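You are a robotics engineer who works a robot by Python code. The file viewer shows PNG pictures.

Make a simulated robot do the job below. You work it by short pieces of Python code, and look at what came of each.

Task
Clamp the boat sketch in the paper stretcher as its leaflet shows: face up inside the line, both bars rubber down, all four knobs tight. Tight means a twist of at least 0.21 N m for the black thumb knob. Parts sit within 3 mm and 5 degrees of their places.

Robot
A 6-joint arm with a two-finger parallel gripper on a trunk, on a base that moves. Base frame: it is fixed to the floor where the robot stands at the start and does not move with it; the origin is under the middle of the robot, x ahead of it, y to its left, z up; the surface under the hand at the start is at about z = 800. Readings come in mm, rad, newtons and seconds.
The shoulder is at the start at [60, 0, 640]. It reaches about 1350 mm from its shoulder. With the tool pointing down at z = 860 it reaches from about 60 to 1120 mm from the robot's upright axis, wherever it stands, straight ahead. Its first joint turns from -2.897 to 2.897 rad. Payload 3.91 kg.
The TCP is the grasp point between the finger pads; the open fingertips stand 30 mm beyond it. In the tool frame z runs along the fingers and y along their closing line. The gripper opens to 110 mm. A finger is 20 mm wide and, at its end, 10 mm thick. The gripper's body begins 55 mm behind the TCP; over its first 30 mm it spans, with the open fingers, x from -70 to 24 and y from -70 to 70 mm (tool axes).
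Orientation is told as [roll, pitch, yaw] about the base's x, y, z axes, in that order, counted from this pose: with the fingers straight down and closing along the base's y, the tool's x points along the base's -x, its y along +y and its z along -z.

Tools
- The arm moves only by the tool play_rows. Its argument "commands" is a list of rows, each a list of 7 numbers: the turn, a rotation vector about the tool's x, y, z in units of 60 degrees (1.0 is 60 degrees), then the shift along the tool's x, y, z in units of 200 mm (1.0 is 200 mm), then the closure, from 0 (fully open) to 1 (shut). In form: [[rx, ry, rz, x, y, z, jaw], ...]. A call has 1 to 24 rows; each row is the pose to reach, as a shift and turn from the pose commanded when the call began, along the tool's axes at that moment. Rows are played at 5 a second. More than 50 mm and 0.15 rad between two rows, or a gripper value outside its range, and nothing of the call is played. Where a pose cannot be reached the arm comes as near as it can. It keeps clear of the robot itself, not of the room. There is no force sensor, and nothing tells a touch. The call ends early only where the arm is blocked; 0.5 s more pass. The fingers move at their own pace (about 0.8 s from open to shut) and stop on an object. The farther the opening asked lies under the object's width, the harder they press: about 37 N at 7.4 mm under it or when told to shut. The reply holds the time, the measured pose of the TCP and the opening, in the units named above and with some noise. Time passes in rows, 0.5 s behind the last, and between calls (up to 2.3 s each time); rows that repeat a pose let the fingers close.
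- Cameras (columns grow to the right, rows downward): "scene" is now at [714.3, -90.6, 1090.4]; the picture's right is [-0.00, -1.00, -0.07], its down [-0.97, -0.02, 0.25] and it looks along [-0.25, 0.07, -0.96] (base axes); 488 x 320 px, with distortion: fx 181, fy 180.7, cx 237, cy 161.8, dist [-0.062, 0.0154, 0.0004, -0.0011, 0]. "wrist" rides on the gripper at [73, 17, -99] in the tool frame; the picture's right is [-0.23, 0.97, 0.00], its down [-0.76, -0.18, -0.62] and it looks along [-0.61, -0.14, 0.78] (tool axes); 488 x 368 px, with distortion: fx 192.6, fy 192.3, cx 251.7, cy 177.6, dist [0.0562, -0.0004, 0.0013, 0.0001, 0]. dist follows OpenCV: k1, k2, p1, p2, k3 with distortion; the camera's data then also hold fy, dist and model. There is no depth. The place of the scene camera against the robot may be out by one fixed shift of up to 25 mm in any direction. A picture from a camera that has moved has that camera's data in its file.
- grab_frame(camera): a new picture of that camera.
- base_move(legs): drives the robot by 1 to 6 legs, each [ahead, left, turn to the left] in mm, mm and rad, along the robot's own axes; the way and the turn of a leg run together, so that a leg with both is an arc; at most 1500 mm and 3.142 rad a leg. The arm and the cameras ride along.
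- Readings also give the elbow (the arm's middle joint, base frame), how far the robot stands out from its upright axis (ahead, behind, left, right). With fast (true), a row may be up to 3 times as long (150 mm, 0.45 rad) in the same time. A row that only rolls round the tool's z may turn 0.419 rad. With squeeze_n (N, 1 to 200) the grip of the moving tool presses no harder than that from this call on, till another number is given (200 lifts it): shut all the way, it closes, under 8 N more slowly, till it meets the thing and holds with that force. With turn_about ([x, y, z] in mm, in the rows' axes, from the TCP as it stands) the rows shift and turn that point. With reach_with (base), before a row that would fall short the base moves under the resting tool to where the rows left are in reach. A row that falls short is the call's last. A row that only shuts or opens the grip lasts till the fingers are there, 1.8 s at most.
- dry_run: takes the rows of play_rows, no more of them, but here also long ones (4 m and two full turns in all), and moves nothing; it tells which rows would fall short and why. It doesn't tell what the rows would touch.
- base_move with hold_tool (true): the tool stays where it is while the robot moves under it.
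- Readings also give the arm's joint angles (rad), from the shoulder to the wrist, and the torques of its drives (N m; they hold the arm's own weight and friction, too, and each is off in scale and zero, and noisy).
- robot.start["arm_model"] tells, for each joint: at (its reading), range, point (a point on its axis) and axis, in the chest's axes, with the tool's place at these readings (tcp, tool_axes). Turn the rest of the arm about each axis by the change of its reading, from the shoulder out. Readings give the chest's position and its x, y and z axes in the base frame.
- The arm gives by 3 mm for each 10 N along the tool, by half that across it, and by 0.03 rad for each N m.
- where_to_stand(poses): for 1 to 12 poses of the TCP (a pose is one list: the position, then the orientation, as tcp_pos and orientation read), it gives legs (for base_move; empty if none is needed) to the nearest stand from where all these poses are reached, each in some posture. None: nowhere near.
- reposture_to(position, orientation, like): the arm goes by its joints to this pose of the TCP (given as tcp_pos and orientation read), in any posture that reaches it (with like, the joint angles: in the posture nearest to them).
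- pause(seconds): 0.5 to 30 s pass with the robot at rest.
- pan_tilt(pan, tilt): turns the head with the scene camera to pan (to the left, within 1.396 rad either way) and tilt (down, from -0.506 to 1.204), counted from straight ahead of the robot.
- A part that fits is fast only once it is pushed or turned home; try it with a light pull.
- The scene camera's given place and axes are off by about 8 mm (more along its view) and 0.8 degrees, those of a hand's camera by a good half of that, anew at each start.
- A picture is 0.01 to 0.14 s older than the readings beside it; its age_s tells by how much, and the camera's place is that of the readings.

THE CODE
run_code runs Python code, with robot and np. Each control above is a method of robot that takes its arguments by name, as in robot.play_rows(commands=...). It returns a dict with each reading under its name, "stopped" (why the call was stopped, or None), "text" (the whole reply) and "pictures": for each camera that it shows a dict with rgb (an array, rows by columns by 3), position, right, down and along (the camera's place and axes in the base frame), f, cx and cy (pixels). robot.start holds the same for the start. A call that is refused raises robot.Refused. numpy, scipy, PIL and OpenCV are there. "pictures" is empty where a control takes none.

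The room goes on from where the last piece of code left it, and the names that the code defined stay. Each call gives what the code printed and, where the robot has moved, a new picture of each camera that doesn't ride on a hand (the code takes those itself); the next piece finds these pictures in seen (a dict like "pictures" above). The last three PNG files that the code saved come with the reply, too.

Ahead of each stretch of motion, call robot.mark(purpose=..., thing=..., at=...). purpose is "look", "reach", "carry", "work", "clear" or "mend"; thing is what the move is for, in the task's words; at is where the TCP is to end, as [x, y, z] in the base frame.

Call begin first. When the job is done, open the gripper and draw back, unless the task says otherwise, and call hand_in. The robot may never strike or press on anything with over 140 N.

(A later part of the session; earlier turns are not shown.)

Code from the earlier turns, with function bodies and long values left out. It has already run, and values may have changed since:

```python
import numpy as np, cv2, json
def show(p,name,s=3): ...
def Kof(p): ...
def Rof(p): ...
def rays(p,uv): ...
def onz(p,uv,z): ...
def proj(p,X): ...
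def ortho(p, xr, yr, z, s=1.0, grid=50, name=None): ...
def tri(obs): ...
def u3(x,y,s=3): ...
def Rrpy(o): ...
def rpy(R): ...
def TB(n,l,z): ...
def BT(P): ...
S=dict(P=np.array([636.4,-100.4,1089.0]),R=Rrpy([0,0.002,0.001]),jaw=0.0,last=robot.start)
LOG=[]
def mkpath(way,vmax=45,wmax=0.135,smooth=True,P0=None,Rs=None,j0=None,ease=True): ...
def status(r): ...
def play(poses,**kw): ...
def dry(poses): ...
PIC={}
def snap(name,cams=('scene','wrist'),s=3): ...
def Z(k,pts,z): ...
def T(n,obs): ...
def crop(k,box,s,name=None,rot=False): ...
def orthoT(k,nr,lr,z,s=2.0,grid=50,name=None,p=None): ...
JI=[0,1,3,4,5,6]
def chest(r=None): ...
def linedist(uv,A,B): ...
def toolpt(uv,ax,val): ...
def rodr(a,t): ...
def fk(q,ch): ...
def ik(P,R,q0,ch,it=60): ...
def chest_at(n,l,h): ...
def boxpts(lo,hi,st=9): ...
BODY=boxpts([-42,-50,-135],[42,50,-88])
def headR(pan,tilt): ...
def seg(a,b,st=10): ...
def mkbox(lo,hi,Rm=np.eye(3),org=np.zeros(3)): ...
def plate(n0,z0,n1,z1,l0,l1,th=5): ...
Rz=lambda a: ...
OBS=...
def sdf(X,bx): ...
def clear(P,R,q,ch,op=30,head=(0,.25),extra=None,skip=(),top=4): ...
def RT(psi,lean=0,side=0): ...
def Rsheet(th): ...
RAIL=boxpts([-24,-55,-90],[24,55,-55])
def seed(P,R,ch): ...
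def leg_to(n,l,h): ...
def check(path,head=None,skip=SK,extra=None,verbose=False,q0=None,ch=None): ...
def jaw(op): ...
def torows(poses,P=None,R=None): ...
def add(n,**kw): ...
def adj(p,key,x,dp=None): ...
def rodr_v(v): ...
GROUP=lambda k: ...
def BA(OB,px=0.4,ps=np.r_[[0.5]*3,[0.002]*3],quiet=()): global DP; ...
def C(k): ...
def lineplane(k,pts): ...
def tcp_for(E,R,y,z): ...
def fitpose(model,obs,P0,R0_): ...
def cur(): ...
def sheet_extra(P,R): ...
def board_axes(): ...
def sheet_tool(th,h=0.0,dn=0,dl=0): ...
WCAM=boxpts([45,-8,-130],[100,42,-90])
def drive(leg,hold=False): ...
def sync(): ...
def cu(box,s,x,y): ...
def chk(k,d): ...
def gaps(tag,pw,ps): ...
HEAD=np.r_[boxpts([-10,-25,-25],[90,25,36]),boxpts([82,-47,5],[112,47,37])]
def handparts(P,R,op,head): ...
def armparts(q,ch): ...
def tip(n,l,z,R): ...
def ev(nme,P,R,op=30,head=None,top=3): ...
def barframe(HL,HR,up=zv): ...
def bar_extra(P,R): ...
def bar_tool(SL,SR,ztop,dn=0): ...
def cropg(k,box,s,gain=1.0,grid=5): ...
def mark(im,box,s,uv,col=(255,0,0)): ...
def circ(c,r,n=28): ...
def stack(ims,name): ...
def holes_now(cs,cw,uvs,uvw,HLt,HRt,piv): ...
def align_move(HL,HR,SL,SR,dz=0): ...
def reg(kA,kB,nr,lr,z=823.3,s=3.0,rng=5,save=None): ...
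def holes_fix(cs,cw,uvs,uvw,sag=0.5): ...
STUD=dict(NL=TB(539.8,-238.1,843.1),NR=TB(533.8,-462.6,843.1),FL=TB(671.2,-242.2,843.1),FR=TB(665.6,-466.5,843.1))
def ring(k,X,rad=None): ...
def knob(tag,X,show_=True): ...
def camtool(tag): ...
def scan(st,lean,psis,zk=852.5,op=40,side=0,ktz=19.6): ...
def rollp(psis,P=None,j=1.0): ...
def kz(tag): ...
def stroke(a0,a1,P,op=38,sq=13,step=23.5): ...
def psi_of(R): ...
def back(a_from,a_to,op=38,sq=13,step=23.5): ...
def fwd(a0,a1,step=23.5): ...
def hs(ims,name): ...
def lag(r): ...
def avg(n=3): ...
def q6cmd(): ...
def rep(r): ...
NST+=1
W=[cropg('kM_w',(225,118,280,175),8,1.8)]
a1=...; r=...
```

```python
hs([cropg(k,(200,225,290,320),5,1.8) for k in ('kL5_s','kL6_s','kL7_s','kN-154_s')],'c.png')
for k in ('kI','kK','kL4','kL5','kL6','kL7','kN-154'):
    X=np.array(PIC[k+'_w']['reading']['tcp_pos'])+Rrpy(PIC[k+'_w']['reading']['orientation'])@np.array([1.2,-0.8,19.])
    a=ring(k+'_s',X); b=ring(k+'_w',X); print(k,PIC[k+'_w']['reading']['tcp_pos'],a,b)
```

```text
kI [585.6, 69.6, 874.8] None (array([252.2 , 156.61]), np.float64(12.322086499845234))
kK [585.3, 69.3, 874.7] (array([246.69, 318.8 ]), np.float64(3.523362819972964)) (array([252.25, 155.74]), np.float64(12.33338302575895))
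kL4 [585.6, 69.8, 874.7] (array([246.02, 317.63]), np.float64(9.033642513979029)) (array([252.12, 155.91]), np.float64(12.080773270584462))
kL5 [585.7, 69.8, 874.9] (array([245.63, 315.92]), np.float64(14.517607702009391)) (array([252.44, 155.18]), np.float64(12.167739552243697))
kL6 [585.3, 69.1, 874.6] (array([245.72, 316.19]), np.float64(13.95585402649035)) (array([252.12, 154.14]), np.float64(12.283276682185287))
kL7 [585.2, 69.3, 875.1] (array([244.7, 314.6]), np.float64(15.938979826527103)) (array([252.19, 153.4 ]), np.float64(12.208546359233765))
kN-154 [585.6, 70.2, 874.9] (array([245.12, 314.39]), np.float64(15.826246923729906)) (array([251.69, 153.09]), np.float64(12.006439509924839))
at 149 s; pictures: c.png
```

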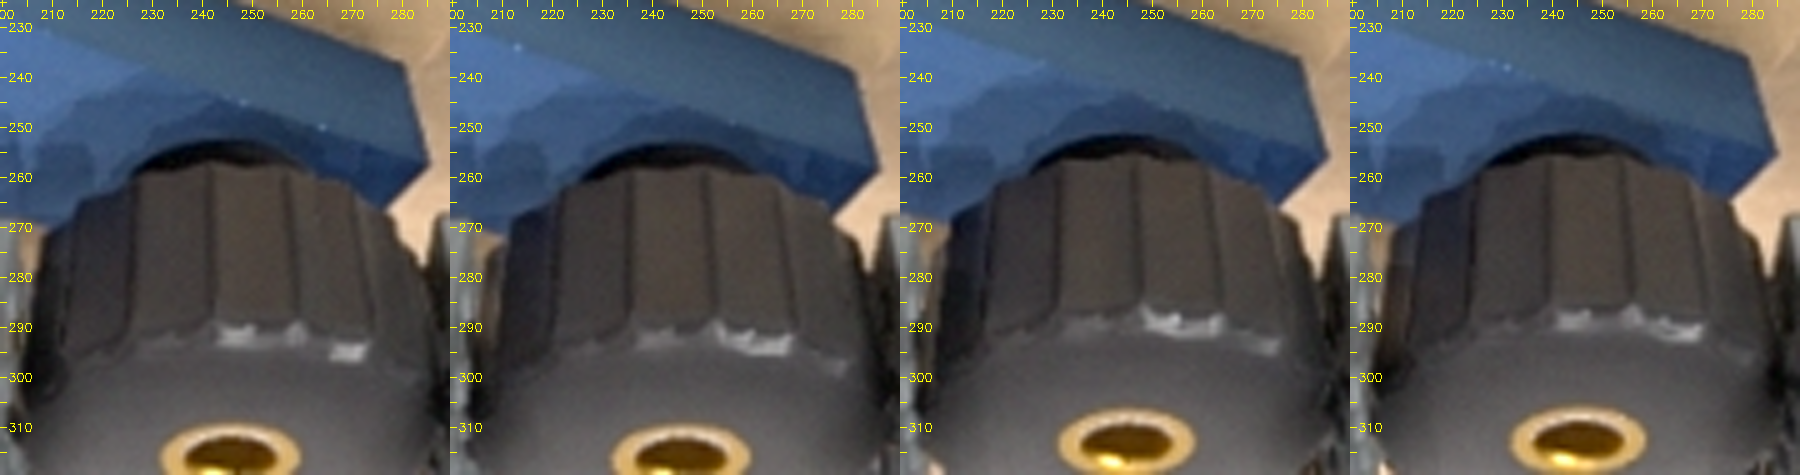

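```python
P2=np.array([586.3,70.0,872.5]); P0=S['P'].copy()
angs=np.linspace(-154,-40,6)[1:]
p=[(P0,S['R'],jaw(38))]+[(P0,RT(a),jaw(38)) for a in angs[:-1]]+[(P0,RT(-46),jaw(38)),(P2,RT(-40),jaw(38)),(P2,RT(-40),1.0)]
p+=[(P2,RT(a),1.0) for a in (-48,-56,-64,-72)]
r=play(p,squeeze_n=28); rep(r); snap('kO',s=0); W=[cropg('kO_w',(225,118,280,175),8,1.8)]
o=avg(2)
hs([cropg('kO_s',(150,170,330,320),5,1.6),W[0]],'c.png'); show(PIC['kO_w'],'wrist.png',2)
```

```text
t 152.8 tcp [585.5, 70.9, 873.2] ori [0.002, 0.003, -0.718] open 28.4 | meas-cmd [-0.8  0.9  0.7] [3. 1. 5.] mrad | stopped None
   q [0.475, -0.175, 0.0, 2.108, 0.003, 1.206, 0.747] tau [2.32, -15.41, 0.28, -18.18, -0.37, 0.64, 0.07]
   psi -72 tau6 0.17 lag -4.6 dq6 -4.4 open 28.4
tau6 [0.12 0.03] mean-zero 0.17 q6 [0.747, 0.747] lag [-4.56 -4.56] open [28.4 28.4]
at 154 s; pictures: scene, c.png, wrist.png
```

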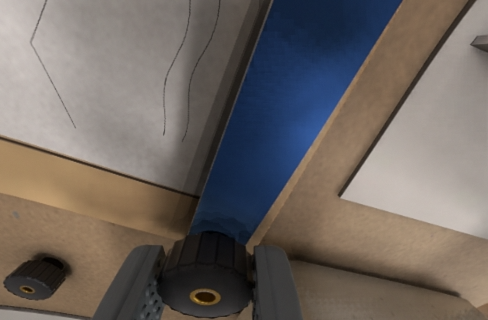

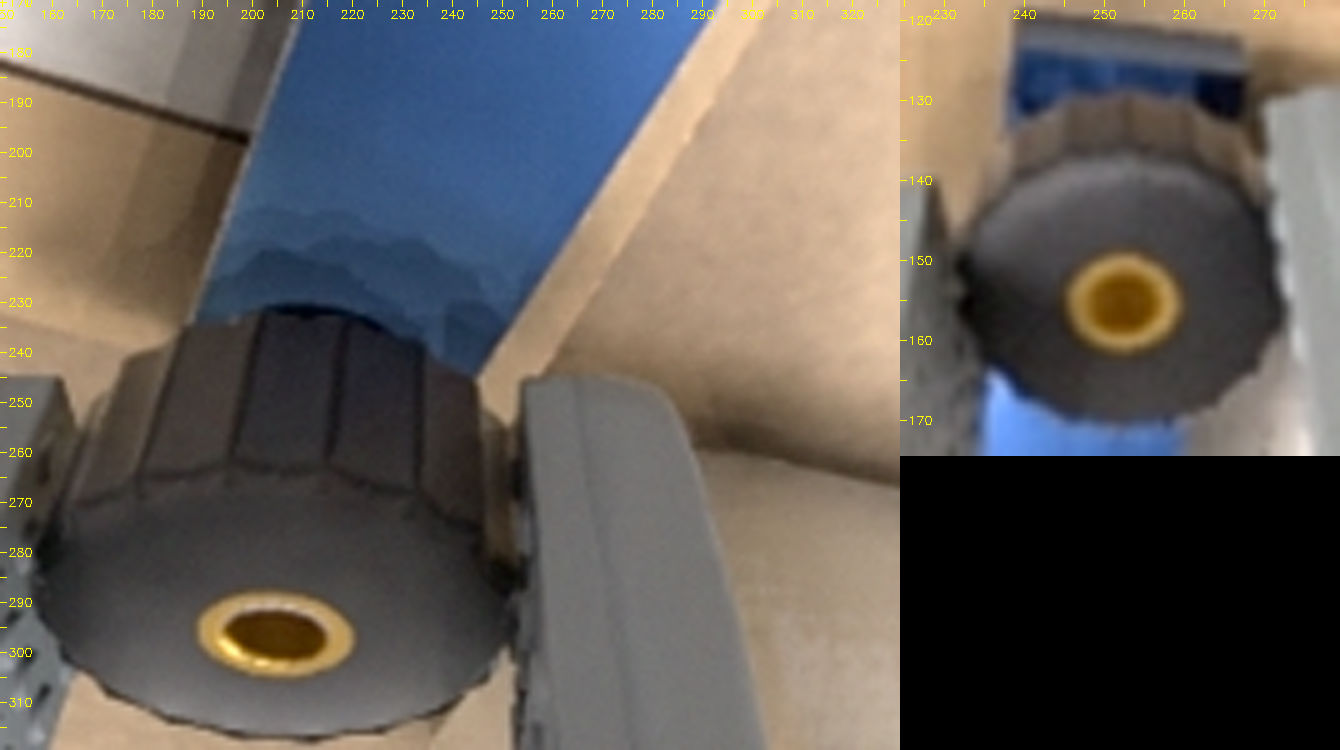

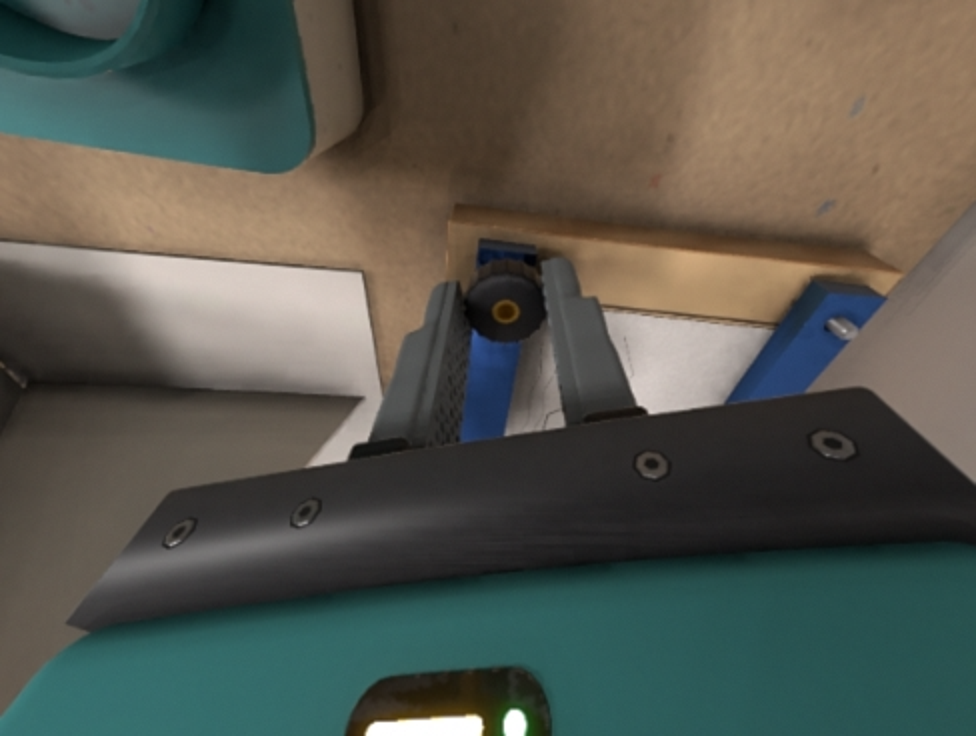

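```python
r=play([(P2,RT(a),1.0) for a in (-82,-92,-102)]); rep(r); snap('kP',s=0); W.append(cropg('kP_w',(225,118,280,175),8,1.8))
o=avg(2)
hs([cropg('kP_s',(150,200,280,320),5,1.6)]+W,'c.png'); show(PIC['kP_w'],'wrist.png',2)
```

```text
t 155.1 tcp [585.7, 71.1, 873.1] ori [0.004, -0.002, -1.24] open 28.4 | meas-cmd [-0.6  1.1  0.6] [-1. -4.  6.] mrad | stopped None
   q [0.473, -0.176, 0.0, 2.11, 0.002, 1.201, 1.271] tau [2.06, -15.09, 0.12, -18.58, -0.57, 0.32, 0.08]
   psi -102 tau6 0.18 lag -6.2 dq6 -4.2 open 28.4
tau6 [0.04 0.09] mean-zero 0.17 q6 [1.271, 1.271] lag [-4.17 -6.17] open [28.4 28.4]
at 156 s; pictures: scene, c.png, wrist.png
```

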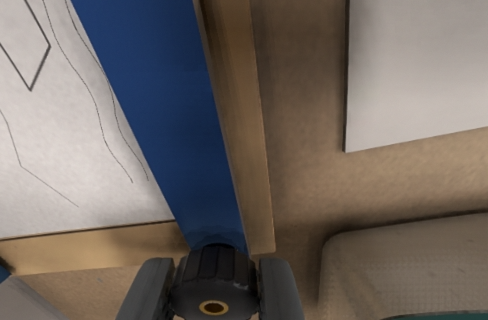

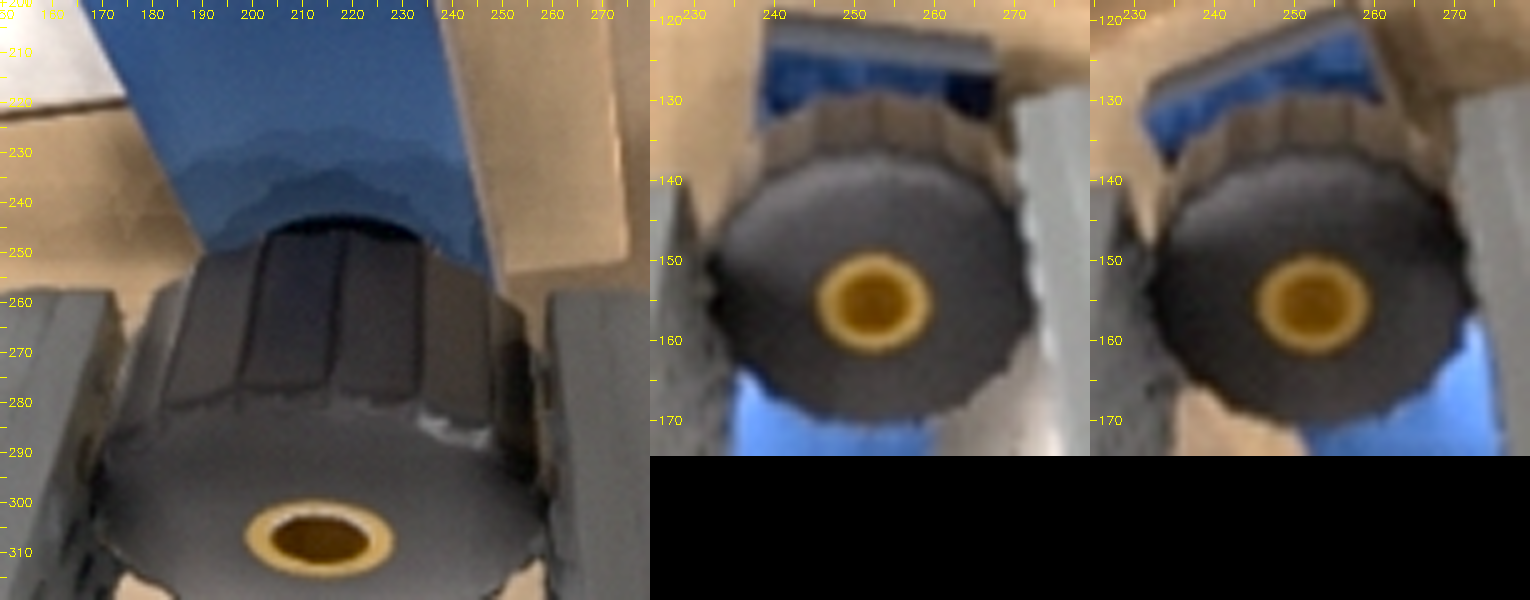

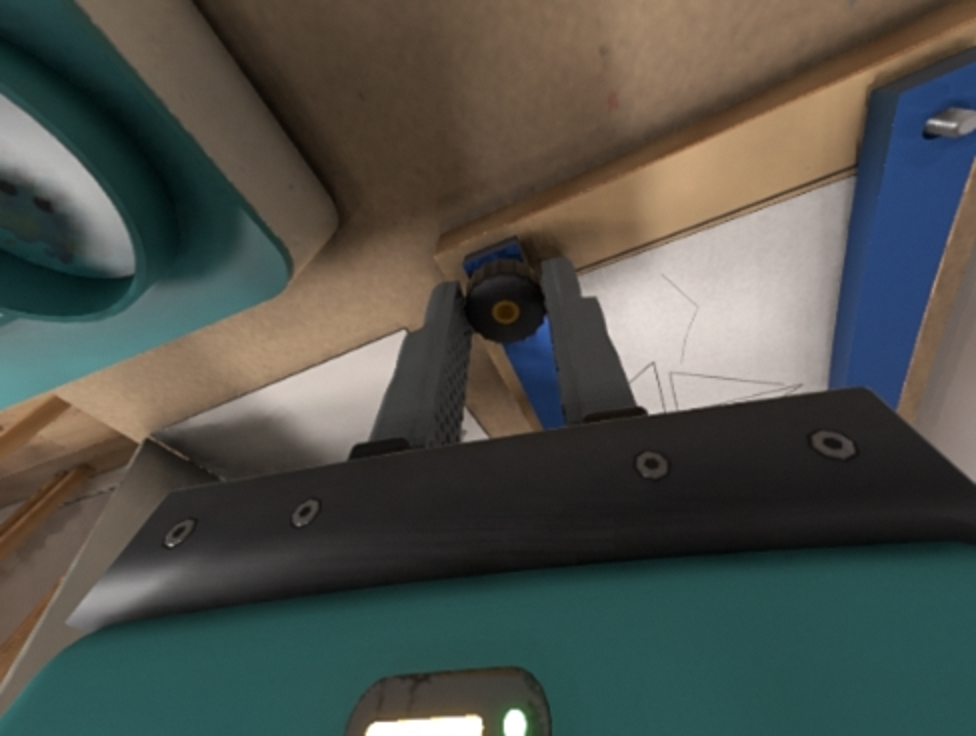

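```python
def ribs(tag,plot=False):
    """phase of the knob's 18 ribs against the hand, from the wrist picture (deg, mod 20)"""
    k=tag+'_w'; c=C(k); Pm=np.array(PIC[k]['reading']['tcp_pos']); Rm=Rrpy(PIC[k]['reading']['orientation'])
    uv=ring(k,Pm+Rm@np.array([1.2,-0.8,19.]))[0]; ztop=(Pm+Rm@np.array([0,0,19.]))[2]
    X=onz(c,[uv],ztop)[0]; d=c['position']-X; a0=np.arctan2(d[1],d[0])
    th=np.radians(np.arange(-50,50.1,1)); g=PIC[k]['rgb'].astype(np.float32).mean(2); prof=[]
    for dz in (-2.5,-4,-5.5,-7):
        pts=X+np.c_[14.3*np.cos(a0+th),14.3*np.sin(a0+th),dz+0*th]; u=proj(c,pts).astype(np.float32)
        prof.append(cv2.remap(g,u[None,:,0],u[None,:,1],cv2.INTER_CUBIC)[0])
    pr=np.mean(prof,0); pr=pr-np.polyval(np.polyfit(th,pr,5),th); w=np.hanning(len(th))
    ph=np.angle(-(pr*w*np.exp(1j*18*th)).sum())/18
    return np.degrees(ph)%20, np.degrees(a0+ph)%20, abs((pr*w*np.exp(1j*18*th)).sum())/w.sum()
for k in ('kG','kI','kK','kL4','kL5','kL6','kL7','kM','kN-67','kN-154','kO','kP'): print(k,np.round(ribs(k),1))
a=-102
for i in range(3):
    r=play([(P2,RT(a-d),1.0) for d in (2.5,5,6.5,7)],squeeze_n=200); a-=7; rep(r); snap('kQ%d'%i,s=0); print('   ribs',np.round(ribs('kQ%d'%i),1))
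    if r['joint torques'][-1]>0.4: break
show(PIC['kQ%d_w'%i],'wrist.png',2)
```

```text
kG [12.2 17.9  2. ]
kI [19.9  3.7  1.5]
kK [6.3 9.7 1.7]
kL4 [11.1 14.4  1.6]
kL5 [18.4  1.9  1.4]
kL6 [6.9 9.9 1.4]
kL7 [10.3 14.3  1.3]
kM [10.4  8.7  1.3]
kN-67 [ 3.  14.5  1.6]
kN-154 [0.3 3.5 1.5]
kO [17.1  3.4  1.3]
kP [6.5 3.1 1.5]
t 157.1 tcp [585.7, 71.4, 873.1] ori [0.001, 0.001, -1.36] open 28.0 | meas-cmd [-0.6  1.4  0.6] [ 1. -1.  8.] mrad | stopped None
   q [0.473, -0.176, 0.0, 2.11, 0.003, 1.203, 1.389] tau [2.5, -17.06, -0.04, -16.96, -0.66, 1.28, 0.12]
   psi -109 tau6 0.22 lag -8.3 dq6 -8.1 open 28.0
   ribs [13.8  3.4  1.6]
t 158.2 tcp [585.8, 70.9, 873.1] ori [0.006, 0.003, -1.468] open 27.9 | meas-cmd [-0.5  0.9  0.6] [ 4. -6. 23.] mrad | stopped None
   q [0.475, -0.176, 0.0, 2.11, 0.005, 1.201, 1.496] tau [1.15, -15.0, -0.08, -18.74, -0.07, 0.45, 0.44]
   psi -116 tau6 0.54 lag -22.5 dq6 -23.7 open 27.9
   ribs [19.7  3.1  1.5]
at 158 s; pictures: scene, wrist.png
```

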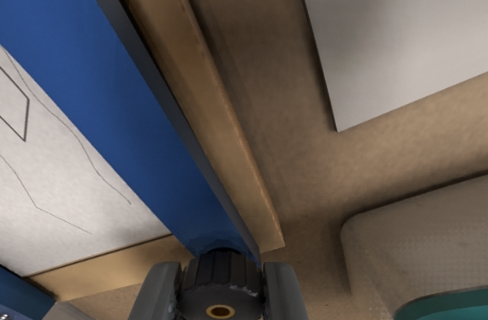

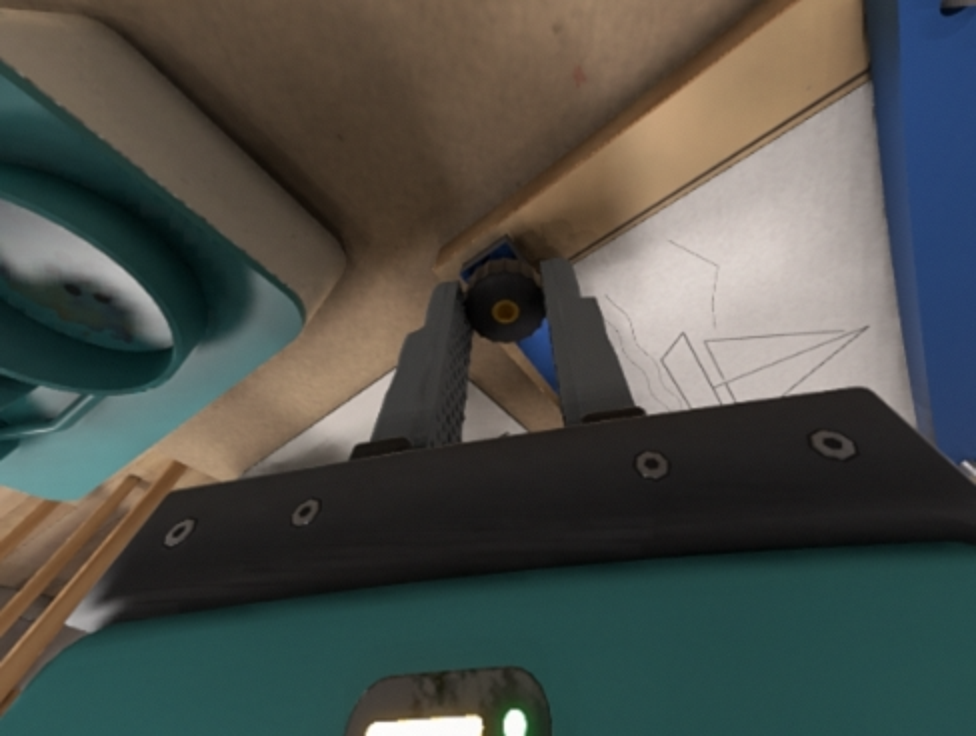

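```python
print(OBS['wall'],OBS['wallR'],OBS['leaf2'],OBS['k1'])
for st in ('FL','FR'):
    for lean in (-20,-25):
        scan(st,lean,[110,100,90,80,60,30,0,-30,-60,-80,-90,-100,-110],zk=855,op=38,ktz=21)
```

```text
(array([ 801.36,   -1.51, 1250.  ]), array([[ 1.  ,  0.03,  0.  ],
       [-0.03,  1.  , -0.  ],
       [-0.  ,  0.  ,  1.  ]]), array([  50., 1200., 1250.])) (array([-101.1 , -851.04, 1250.  ]), array([[ 1.  ,  0.03,  0.  ],
       [-0.03,  1.  , -0.  ],
       [-0.  ,  0.  ,  1.  ]]), array([1250.,   50., 1250.])) (array([616.66, 168.  , 933.24]), array([[ 0.86,  0.  ,  0.5 ],
       [ 0.  ,  1.  ,  0.  ],
       [-0.5 ,  0.  ,  0.86]]), array([  2.5 , 214.  , 152.13])) (array([ 646.6, -128.6,  808.5]), array([[1., 0., 0.],
       [0., 1., 0.],
       [0., 0., 1.]]), array([15. , 15. ,  8.5]))
   FL -20 110 True [ 0.23  1.47 -2.47] [(-19, 'wrist', 'wall'), (-7, 'body', 'wall')]
   FL -20 100 True [ 0.27  1.43 -2.32] [(-7, 'wrist', 'wall'), (6, 'body', 'wall')]
   FL -20 90 True [ 0.31  1.38 -2.18] [(7, 'wrist', 'wall'), (17, 'rail', 'wall')]
   FL -20 80 True [ 0.34  1.33 -2.03] [(18, 'head', 'wall'), (19, 'rail', 'wall')]
   FL -20 60 True [ 0.37  1.21 -1.72] [(3, 'head', 'wall'), (27, 'rail', 'wall')]
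   FL -20 30 True [ 0.35  1.02 -1.2 ] [(-3, 'head', 'wall'), (42, 'finger', 'table')]
   FL -20 0 True [ 0.2   0.87 -0.57] [(3, 'head', 'wall'), (42, 'finger', 'table')]
   FL -20 -30 True [-0.06  0.83  0.17] [(-3, 'head', 'wall'), (42, 'finger', 'table')]
   FL -20 -60 True [-0.29  0.93  0.87] [(1, 'head', 'wall'), (28, 'rail', 'wall')]
   FL -20 -80 True [-0.36  1.05  1.27] [(15, 'head', 'wall'), (20, 'rail', 'wall')]
   FL -20 -90 True [-0.38  1.11  1.45] [(17, 'wrist', 'wall'), (19, 'rail', 'wall')]
   FL -20 -100 True [-0.38  1.17  1.62] [(3, 'wrist', 'wall'), (10, 'body', 'wall')]
   FL -20 -110 True [-0.37  1.23  1.78] [(-12, 'wcam', 'wall'), (-10, 'wrist', 'wall')]
   FL -25 110 True [ 0.28  1.53 -2.49] [(-26, 'wrist', 'wall'), (-11, 'body', 'wall')]
   FL -25 100 True [ 0.33  1.49 -2.35] [(-11, 'wrist', 'wall'), (3, 'body', 'wall')]
   FL -25 90 True [ 0.37  1.43 -2.21] [(6, 'wrist', 'wall'), (16, 'rail', 'wall')]
   FL -25 80 True [ 0.41  1.37 -2.07] [(19, 'head', 'wall'), (20, 'rail', 'wall')]
   FL -25 60 True [ 0.46  1.23 -1.78] [(7, 'head', 'wall'), (30, 'rail', 'wall')]
   FL -25 30 True [ 0.46  0.99 -1.29] [(3, 'head', 'wall'), (33, 'fore', 'leaf1')]
   FL -25 0 True [ 0.28  0.79 -0.64] [(19, 'head', 'wall'), (42, 'finger', 'table')]
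   FL -25 -30 True [-0.09  0.73  0.2 ] [(4, 'head', 'wall'), (42, 'finger', 'table')]
   FL -25 -60 True [-0.39  0.87  0.96] [(5, 'head', 'wall'), (32, 'rail', 'wall')]
   FL -25 -80 True [-0.47  1.02  1.36] [(17, 'head', 'wall'), (22, 'rail', 'wall')]
   FL -25 -90 True [-0.48  1.1   1.53] [(18, 'wrist', 'wall'), (19, 'rail', 'wall')]
   FL -25 -100 True [-0.47  1.18  1.69] [(1, 'wrist', 'wall'), (9, 'body', 'wall')]
   FL -25 -110 True [-0.46  1.25  1.84] [(-15, 'wcam', 'wall'), (-15, 'wrist', 'wall')]
   FR -20 110 True [ 0.15  1.59 -2.69] [(-22, 'wrist', 'wall'), (-8, 'body', 'wall')]
   FR -20 100 True [ 0.2   1.55 -2.55] [(-9, 'wrist', 'wall'), (5, 'body', 'wall')]
   FR -20 90 True [ 0.25  1.51 -2.4 ] [(4, 'wrist', 'wall'), (16, 'rail', 'wall')]
   FR -20 80 True [ 0.28  1.47 -2.25] [(17, 'head', 'wall'), (17, 'wrist', 'wall')]
   FR -20 60 True [ 0.34  1.35 -1.95] [(2, 'head', 'wall'), (26, 'rail', 'wall')]
   FR -20 30 True [ 0.37  1.16 -1.47] [(-4, 'head', 'wall'), (39, 'fore', 'leaf1')]
   FR -20 0 True [ 0.3   0.97 -0.92] [(3, 'head', 'wall'), (35, 'fore', 'leaf1')]
   FR -20 -30 True [ 0.09  0.85 -0.25] [(-3, 'head', 'wall'), (38, 'fore', 'leaf1')]
   FR -20 -60 True [-0.17  0.88  0.47] [(1, 'head', 'wall'), (28, 'rail', 'wall')]
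   FR -20 -80 True [-0.29  0.97  0.91] [(14, 'head', 'wall'), (20, 'rail', 'wall')]
   FR -20 -90 True [-0.33  1.02  1.11] [(12, 'wrist', 'wall'), (18, 'rail', 'wall')]
   FR -20 -100 True [-0.36  1.09  1.29] [(-1, 'wrist', 'wall'), (9, 'rail', 'wall')]
   FR -20 -110 True [-0.37  1.15  1.46] [(-14, 'wrist', 'wall'), (-13, 'wcam', 'wall')]
   FR -25 110 True [ 0.19  1.67 -2.7 ] [(-29, 'wrist', 'wall'), (-12, 'body', 'wall')]
   FR -25 100 True [ 0.25  1.63 -2.56] [(-13, 'wrist', 'wall'), (3, 'body', 'wall')]
   FR -25 90 True [ 0.3   1.58 -2.41] [(3, 'wrist', 'wall'), (15, 'upper2', 'bottle')]
   FR -25 80 True [ 0.35  1.52 -2.27] [(18, 'head', 'wall'), (20, 'rail', 'wall')]
   FR -25 60 True [ 0.42  1.39 -1.99] [(6, 'head', 'wall'), (29, 'rail', 'wall')]
   FR -25 30 True [ 0.47  1.15 -1.54] [(2, 'head', 'wall'), (29, 'fore', 'leaf1')]
   FR -25 0 True [ 0.39  0.91 -1.  ] [(18, 'head', 'wall'), (24, 'fore', 'leaf1')]
   FR -25 -30 True [ 0.13  0.75 -0.28] [(3, 'head', 'wall'), (28, 'fore', 'leaf1')]
   FR -25 -60 True [-0.23  0.78  0.53] [(5, 'head', 'wall'), (31, 'rail', 'wall')]
   FR -25 -80 True [-0.39  0.9   0.99] [(16, 'head', 'wall'), (21, 'rail', 'wall')]
   FR -25 -90 True [-0.44  0.98  1.19] [(13, 'wrist', 'wall'), (18, 'rail', 'wall')]
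   FR -25 -100 True [-0.46  1.06  1.37] [(-3, 'wrist', 'wall'), (8, 'body', 'wall')]
   FR -25 -110 True [-0.47  1.14  1.53] [(-19, 'wrist', 'wall'), (-16, 'wcam', 'wall')]
at 158 s; pictures: none, as the robot has not moved
```

```python
print(HEAD.shape, RAIL.min(0),RAIL.max(0),BODY.min(0),BODY.max(0),WCAM.min(0),WCAM.max(0))
def so_model(r):
    P=np.array(r['tcp_pos'],float); R=Rrpy(r['orientation']); x,y,h=r['robot x, y, heading']; f=np.array([np.cos(h),np.sin(h),0]); 
    parts=handparts(P,R,r['opening'],r['head pan, tilt']); parts.update(armparts(np.array(r['joint angles']),chest()))
    l=np.array([-f[1],f[0],0])
    d={k:((X-[x,y,0])@f).max()+rad for k,(X,rad) in parts.items()}; k=max(d,key=d.get)
    d2={k:(-(X-[x,y,0])@l).max()+rad for k,(X,rad) in parts.items()}; k2=max(d2,key=d2.get)
    return k,round(d[k]),k2,round(d2[k2])
seenpsi=set()
for r in LOG[-30:]:
    ps=round(psi_of(Rrpy(r['orientation'])))
    if ps in seenpsi: continue
    seenpsi.add(ps); print(ps,r['head pan, tilt'],r['stands out'],so_model(r))
```

```text
(608, 3) [-24. -55. -90.] [ 24.  55. -55.] [ -42.  -50. -135.] [ 42.  50. -88.] [  45.   -8. -130.] [100.  42. -90.]
-91 [-0.002, -0.098] [669.0, 305.0, 305.0, 406.0] ('rail', 662, 'head', 414)
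0 [-0.002, 0.449] [617.0, 305.0, 305.0, 305.0] ('head', 628, 'wrist', 192)
80 [-0.002, 0.449] [545.0, 305.0, 305.0, 312.0] ('wrist', 540, 'wcam', 314)
-152 [-0.002, 0.449] [577.0, 305.0, 305.0, 305.0] ('wcam', 584, 'head', 300)
-154 [-0.002, 0.449] [578.0, 305.0, 305.0, 305.0] ('wcam', 586, 'head', 298)
20 [-0.002, 0.449] [597.0, 305.0, 305.0, 305.0] ('head', 603, 'wrist', 284)
-67 [-0.002, 0.449] [558.0, 305.0, 305.0, 332.0] ('head', 557, 'head', 339)
-72 [-0.002, 0.449] [552.0, 305.0, 305.0, 333.0] ('head', 552, 'head', 342)
-102 [-0.002, 0.449] [546.0, 305.0, 305.0, 330.0] ('wrist', 539, 'head', 342)
-109 [-0.002, 0.449] [547.0, 305.0, 305.0, 331.0] ('wcam', 548, 'head', 342)
-115 [-0.002, 0.449] [550.0, 305.0, 305.0, 331.0] ('wcam', 556, 'head', 340)
at 158 s; pictures: none, as the robot has not moved
```

```python
OBS['kNL']=mkbox([-15,-15,-16],[15,15,0],org=BT(np.r_[585.9,70.9,855.]))
def scan2(st,lean,psis,tilt,zk=855,op=38,ktz=21,ch=None,XY=None,skip=()):
    q=None; worst={}; ch=ch or chest(); Q=[]
    for ps in psis:
        R=RT(ps,lean); P=np.r_[(STUD[st] if XY is None else XY)[:2],zk]-ktz*R[:,2]
        q,ok=seed(P,R,ch) if q is None else ik(P,R,q,ch); Q.append(q[JI])
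        for d,a,b in clear(P,R,q,ch,op=op,head=(0,tilt),skip=[('finger',o) for o in ('bar1','bar2','board','table','s'+st,st)]+list(skip),top=6):
            if d<worst.get((a,b),(1e9,))[0]: worst[(a,b)]=(d,int(ps))
    print(st,lean,tilt,[(v[0],v[1],k[0],k[1]) for v,k in sorted([(v,k) for k,v in worst.items()])[:6]]); return np.array(Q)
for st in ('FL','FR'):
    for lean in (-22,-25,-28):
        for tilt in (0.45,0.55,0.65):
            scan2(st,lean,np.arange(80,-86,-5),tilt)
for ps in (80,60,40,20,0,-20,-40,-60,-80):
    scan2('k1',-25,[ps],0.55,zk=816.5,op=44,XY=TB(646.6,-128.6,816))
```

```text
FL -22 0.45 [(-1, 45, 'head', 'wall'), (19, -85, 'rail', 'wall'), (21, 80, 'wrist', 'wall'), (24, 80, 'body', 'wall'), (37, 80, 'finger', 'wall'), (38, -85, 'flange', 'wall')]
FL -22 0.55 [(5, 45, 'head', 'wall'), (19, -85, 'rail', 'wall'), (21, 80, 'wrist', 'wall'), (24, 80, 'body', 'wall'), (37, 80, 'finger', 'wall'), (38, -85, 'flange', 'wall')]
FL -22 0.65 [(5, 25, 'head', 'wall'), (19, -85, 'rail', 'wall'), (21, 80, 'wrist', 'wall'), (24, 80, 'body', 'wall'), (37, 80, 'finger', 'wall'), (38, -85, 'flange', 'wall')]
FL -25 0.45 [(2, 45, 'head', 'wall'), (20, 80, 'rail', 'wall'), (22, 80, 'wrist', 'wall'), (25, 80, 'body', 'wall'), (33, 35, 'fore', 'leaf1'), (34, -85, 'wrist', 'leaf2')]
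FL -25 0.55 [(8, 45, 'head', 'wall'), (20, 80, 'rail', 'wall'), (22, 80, 'wrist', 'wall'), (25, 80, 'body', 'wall'), (33, 35, 'fore', 'leaf1'), (34, -85, 'wrist', 'leaf2')]
FL -25 0.65 [(13, 30, 'head', 'wall'), (20, 80, 'rail', 'wall'), (22, 80, 'wrist', 'wall'), (25, 80, 'body', 'wall'), (33, 35, 'fore', 'leaf1'), (34, -85, 'wrist', 'leaf2')]
FL -28 0.45 [(5, 45, 'head', 'wall'), (20, -85, 'rail', 'wall'), (24, -85, 'wrist', 'leaf2'), (24, 30, 'fore', 'leaf1'), (24, 80, 'wrist', 'wall'), (25, -85, 'body', 'wall')]
FL -28 0.55 [(11, 50, 'head', 'wall'), (20, -85, 'rail', 'wall'), (24, -85, 'wrist', 'leaf2'), (24, 30, 'fore', 'leaf1'), (24, 80, 'wrist', 'wall'), (25, -85, 'body', 'wall')]
FL -28 0.65 [(17, 60, 'head', 'wall'), (20, -85, 'rail', 'wall'), (24, -85, 'wrist', 'leaf2'), (24, 30, 'fore', 'leaf1'), (24, 80, 'wrist', 'wall'), (25, -85, 'body', 'wall')]
FR -22 0.45 [(-2, 40, 'head', 'wall'), (18, 80, 'wrist', 'wall'), (19, 80, 'rail', 'wall'), (23, -85, 'body', 'wall'), (25, 80, 'upper2', 'bottle'), (31, 10, 'fore', 'leaf1')]
FR -22 0.55 [(4, 45, 'head', 'wall'), (18, 80, 'wrist', 'wall'), (19, 80, 'rail', 'wall'), (23, -85, 'body', 'wall'), (25, 80, 'upper2', 'bottle'), (31, 10, 'fore', 'leaf1')]
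FR -22 0.65 [(4, 25, 'head', 'wall'), (18, 80, 'wrist', 'wall'), (19, 80, 'rail', 'wall'), (23, -85, 'body', 'wall'), (25, 80, 'upper2', 'bottle'), (31, 10, 'fore', 'leaf1')]
FR -25 0.45 [(1, 40, 'head', 'wall'), (19, -85, 'rail', 'wall'), (20, 80, 'wrist', 'wall'), (22, 80, 'upper2', 'bottle'), (24, 5, 'fore', 'leaf1'), (24, 80, 'body', 'wall')]
FR -25 0.55 [(8, 50, 'head', 'wall'), (19, -85, 'rail', 'wall'), (20, 80, 'wrist', 'wall'), (22, 80, 'upper2', 'bottle'), (24, 5, 'fore', 'leaf1'), (24, 80, 'body', 'wall')]
FR -25 0.65 [(12, 25, 'head', 'wall'), (19, -85, 'rail', 'wall'), (20, 80, 'wrist', 'wall'), (22, 80, 'upper2', 'bottle'), (24, 5, 'fore', 'leaf1'), (24, 80, 'body', 'wall')]
FR -28 0.45 [(4, 45, 'head', 'wall'), (16, 5, 'fore', 'leaf1'), (20, 80, 'rail', 'wall'), (20, 80, 'upper2', 'bottle'), (21, 80, 'wrist', 'wall'), (25, 80, 'body', 'wall')]
FR -28 0.55 [(11, 55, 'head', 'wall'), (16, 5, 'fore', 'leaf1'), (20, 80, 'rail', 'wall'), (20, 80, 'upper2', 'bottle'), (21, 80, 'wrist', 'wall'), (25, 80, 'body', 'wall')]
FR -28 0.65 [(16, 5, 'fore', 'leaf1'), (16, 60, 'head', 'wall'), (20, 80, 'rail', 'wall'), (20, 80, 'upper2', 'bottle'), (21, 80, 'wrist', 'wall'), (25, 80, 'body', 'wall')]
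k1 -25 0.55 [(27, 80, 'head', 'leaf2'), (33, 80, 'wcam', 'kNL'), (48, 80, 'head', 'wall'), (48, 80, 'rail', 'wall'), (48, 80, 'wcam', 'bar2'), (49, 80, 'wcam', 'bar1')]
k1 -25 0.55 [(20, 60, 'wcam', 'kNL'), (23, 60, 'head', 'leaf2'), (33, 60, 'wcam', 'sNL'), (38, 60, 'head', 'wall'), (38, 60, 'wcam', 'bar1'), (47, 60, 'rail', 'bar2')]
k1 -25 0.55 [(20, 40, 'wcam', 'kNL'), (21, 40, 'wcam', 'fount'), (22, 40, 'wcam', 'cup'), (32, 40, 'head', 'leaf2'), (34, 40, 'wcam', 'sNL'), (36, 40, 'head', 'wall')]
k1 -25 0.55 [(8, 20, 'wcam', 'cup'), (14, 20, 'wcam', 'fount'), (37, 20, 'rail', 'leaf2'), (38, 20, 'body', 'leaf2'), (41, 20, 'head', 'wall'), (44, 20, 'wcam', 'kNL')]
k1 -25 0.55 [(12, 0, 'wcam', 'cup'), (18, 0, 'wcam', 'fount'), (28, 0, 'rail', 'leaf2'), (33, 0, 'body', 'leaf2'), (46, 0, 'finger', 'leaf2'), (46, 0, 'head', 'wall')]
k1 -25 0.55 [(7, -20, 'rail', 'leaf2'), (10, -20, 'body', 'leaf2'), (18, -20, 'wcam', 'leaf2'), (19, -20, 'wcam', 'cup'), (22, -20, 'wcam', 'fount'), (29, -20, 'flange', 'leaf2')]
k1 -25 0.55 [(-2, -40, 'body', 'leaf2'), (-2, -40, 'wcam', 'leaf2'), (7, -40, 'flange', 'leaf2'), (15, -40, 'rail', 'leaf2'), (20, -40, 'wrist', 'leaf2'), (37, -40, 'head', 'wall')]
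k1 -25 0.55 [(-14, -60, 'flange', 'leaf2'), (-2, -60, 'body', 'leaf2'), (-2, -60, 'wcam', 'leaf2'), (-2, -60, 'wrist', 'leaf2'), (16, -60, 'fore', 'leaf2'), (23, -60, 'rail', 'leaf2')]
k1 -25 0.55 [(-32, -80, 'flange', 'leaf2'), (-28, -80, 'wrist', 'leaf2'), (-11, -80, 'fore', 'leaf2'), (-2, -80, 'body', 'leaf2'), (0, -80, 'wcam', 'leaf2'), (9, -80, 'wcam', 'rib2')]
at 158 s; pictures: none, as the robot has not moved
```

```python
LN=-27
def KTL(lean,zG=27): 
    R=RT(0,lean); return np.array([0,0,zG])-5*(R.T@np.array([0,0,-1.]))
def PK(X,ps,lean=LN,kt=None): return np.array(X,float)-RT(ps,lean)@(KTL(lean) if kt is None else kt)
print(KTL(LN))
k1=TB(646.6,-128.6,816.5)
j44=jaw(44); P0=S['P'].copy(); R0_=S['R']
way=[(P0+[0,0,24],RT(-108),j44,14),(TB(556,-226,918),RT(-40,-3),j44),(TB(592,-188,915),RT(30,-14),j44),(PK(k1+[0,0,48],80),RT(80,LN),j44)]
pA=[(P0,R0_,j44)]+mkpath(way,wmax=0.147,j0=j44)
Q=check(pA[2:],verbose=False); print(len(pA)); print(dry(pA[:24])['text'])
for i in (0,1,2,3,4): print(BT(pA[i][0]),psi_of(pA[i][1]))
```

```text
[-2.27  0.   22.54]
rows 24 worst [((12, 0), ('finger', 'kNL')), ((23, 0), ('finger', 'fount')), ((27, 23), ('head', 'leaf2')), ((30, 0), ('finger', 'sNL')), ((31, 0), ('finger', 'bar1')), ((35, 23), ('finger', 'k1')), ((39, 0), ('finger', 'cup'))] q end [ 0.39 -0.03  2.    0.47  1.33 -1.96]
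26
every row is in reach
every row is in reach
[ 540.29 -238.2   872.5 ] -116.00000000000001
[ 540.29 -238.2   888.57] -111.4609539726165
[ 540.31 -238.18  897.7 ] -106.05640359002263
[ 540.83 -237.82  902.36] -97.8739618074991
[ 541.97 -237.    906.43] -89.69209597194484
at 158 s; pictures: scene
```

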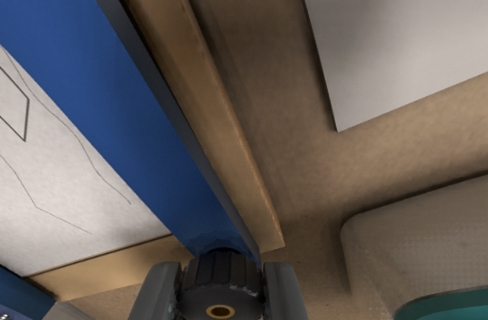

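```python
robot.mark(purpose='clear',thing='thumb knob (front left)',at=[float(x) for x in pA[2][0]])
play(pA[:3])
snap('m0',s=0)
robot.mark(purpose='reach',thing='thumb knob beside the board',at=[float(x) for x in PK(k1,80)])
play(pA[3:])
snap('m1',s=2)
K1=knob('m1',k1)
```

```text
t 159.6 tcp [586.4, 70.6, 899.2] ori [0.002, 0.003, -1.316] open 43.6 | meas-cmd [0.1 0.6 1.5] [ 4. -0.  1.] mrad | stopped None
   q [0.475, -0.185, 0.0, 2.07, 0.005, 1.255, 1.342] tau [1.75, -14.51, -0.11, -19.4, -0.1, 0.39, 0.0]
t 164.7 tcp [626.1, 210.4, 884.9] ori [-0.005, -0.473, 1.933] open 43.6 | meas-cmd [-0.2  3.4  1.3] [ 3. -4.  0.] mrad | stopped None
   q [0.386, -0.04, 0.0, 2.0, 0.473, 1.328, -1.965] tau [1.55, -21.94, -0.09, -18.92, 0.63, 0.71, -0.07]
m1 ring px [259.92 210.29] 17.0 [247.87 102.43] 9.4 nlz [ 646.19 -128.15  818.89] [0.7, 0.7] in tool [21.75  1.75 63.01]
at 165 s; pictures: scene, scene.png, wrist.png
```

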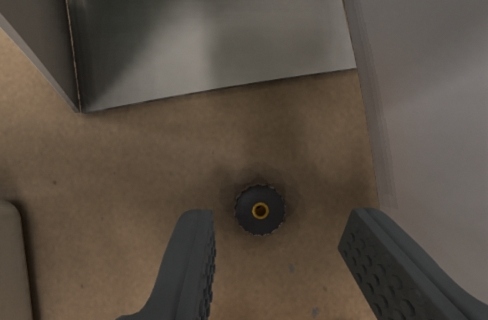

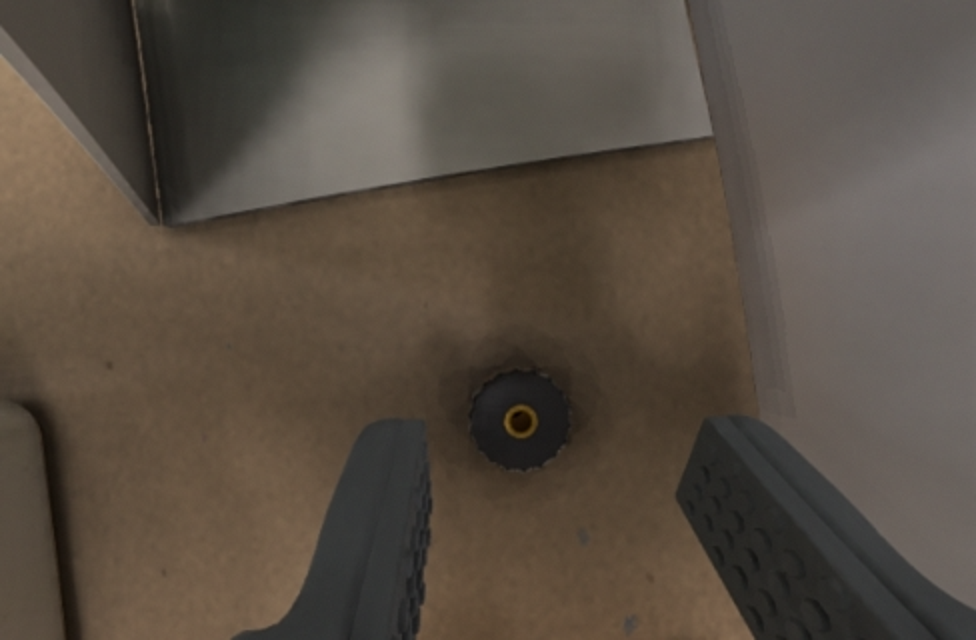

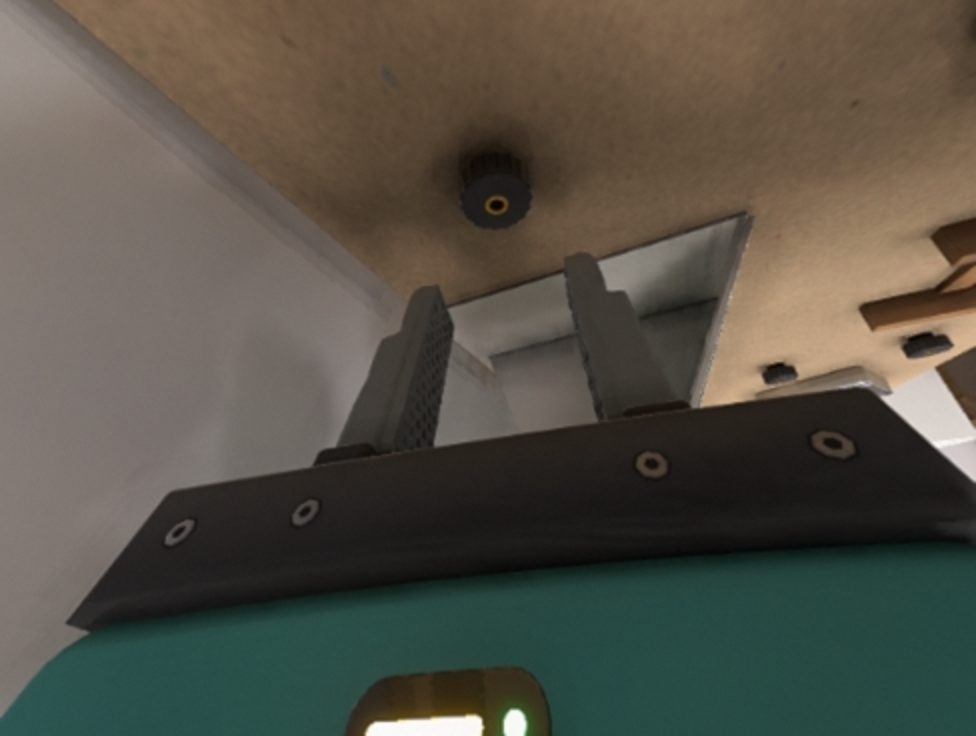

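```python
X=K1.copy(); X[2]=817.5
kt=KTL(LN)+[0,-1.2,0]
Pg=PK(X,80,kt=kt)-np.array([-0.4,2.5,1.3]); Rg=RT(80,LN)
p=mkpath([(Pg+[0,0,14],Rg,j44,20),(Pg,Rg,j44,8)])+[(Pg,Rg,j44),(Pg,Rg,1.0)]
OBS.pop('k1',None); check(p,skip=[])
play(p,squeeze_n=22)
snap('m2',s=2); K=knob('m2',cur()[0]+cur()[1]@kt)
hs([cropg('m2_s',(220,170,380,320),5,1.6),cropg('m2_w',(210,100,290,190),8,1.6)],'c.png')
```

```text
rows 6 worst [((3, 3), ('finger', 'table')), ((28, 0), ('head', 'leaf2')), ((29, 3), ('wcam', 'kNL')), ((43, 3), ('wcam', 'bar1')), ((46, 3), ('wcam', 'bar2')), ((47, 3), ('wcam', 'board')), ((49, 0), ('head', 'wall'))] q end [ 0.39 -0.01  2.06  0.48  1.25 -2.01]
t 166.7 tcp [623.3, 206.1, 836.9] ori [-0.002, -0.475, 1.929] open 28.3 | meas-cmd [-1.7  1.9  1.6] [ 4. -0. -2.] mrad | stopped None
   q [0.391, -0.016, 0.0, 2.068, 0.487, 1.25, -2.012] tau [0.74, -23.65, -0.09, -18.09, 0.58, 0.8, -0.04]
m2 ring px [286.24 242.54] 30.7 [253.13 156.05] 8.4 nlz [ 644.55 -127.67  817.31] [0.5, 0.5] in tool [-2.23 -0.9  23.17]
at 167 s; pictures: scene, scene.png, wrist.png, c.png
```

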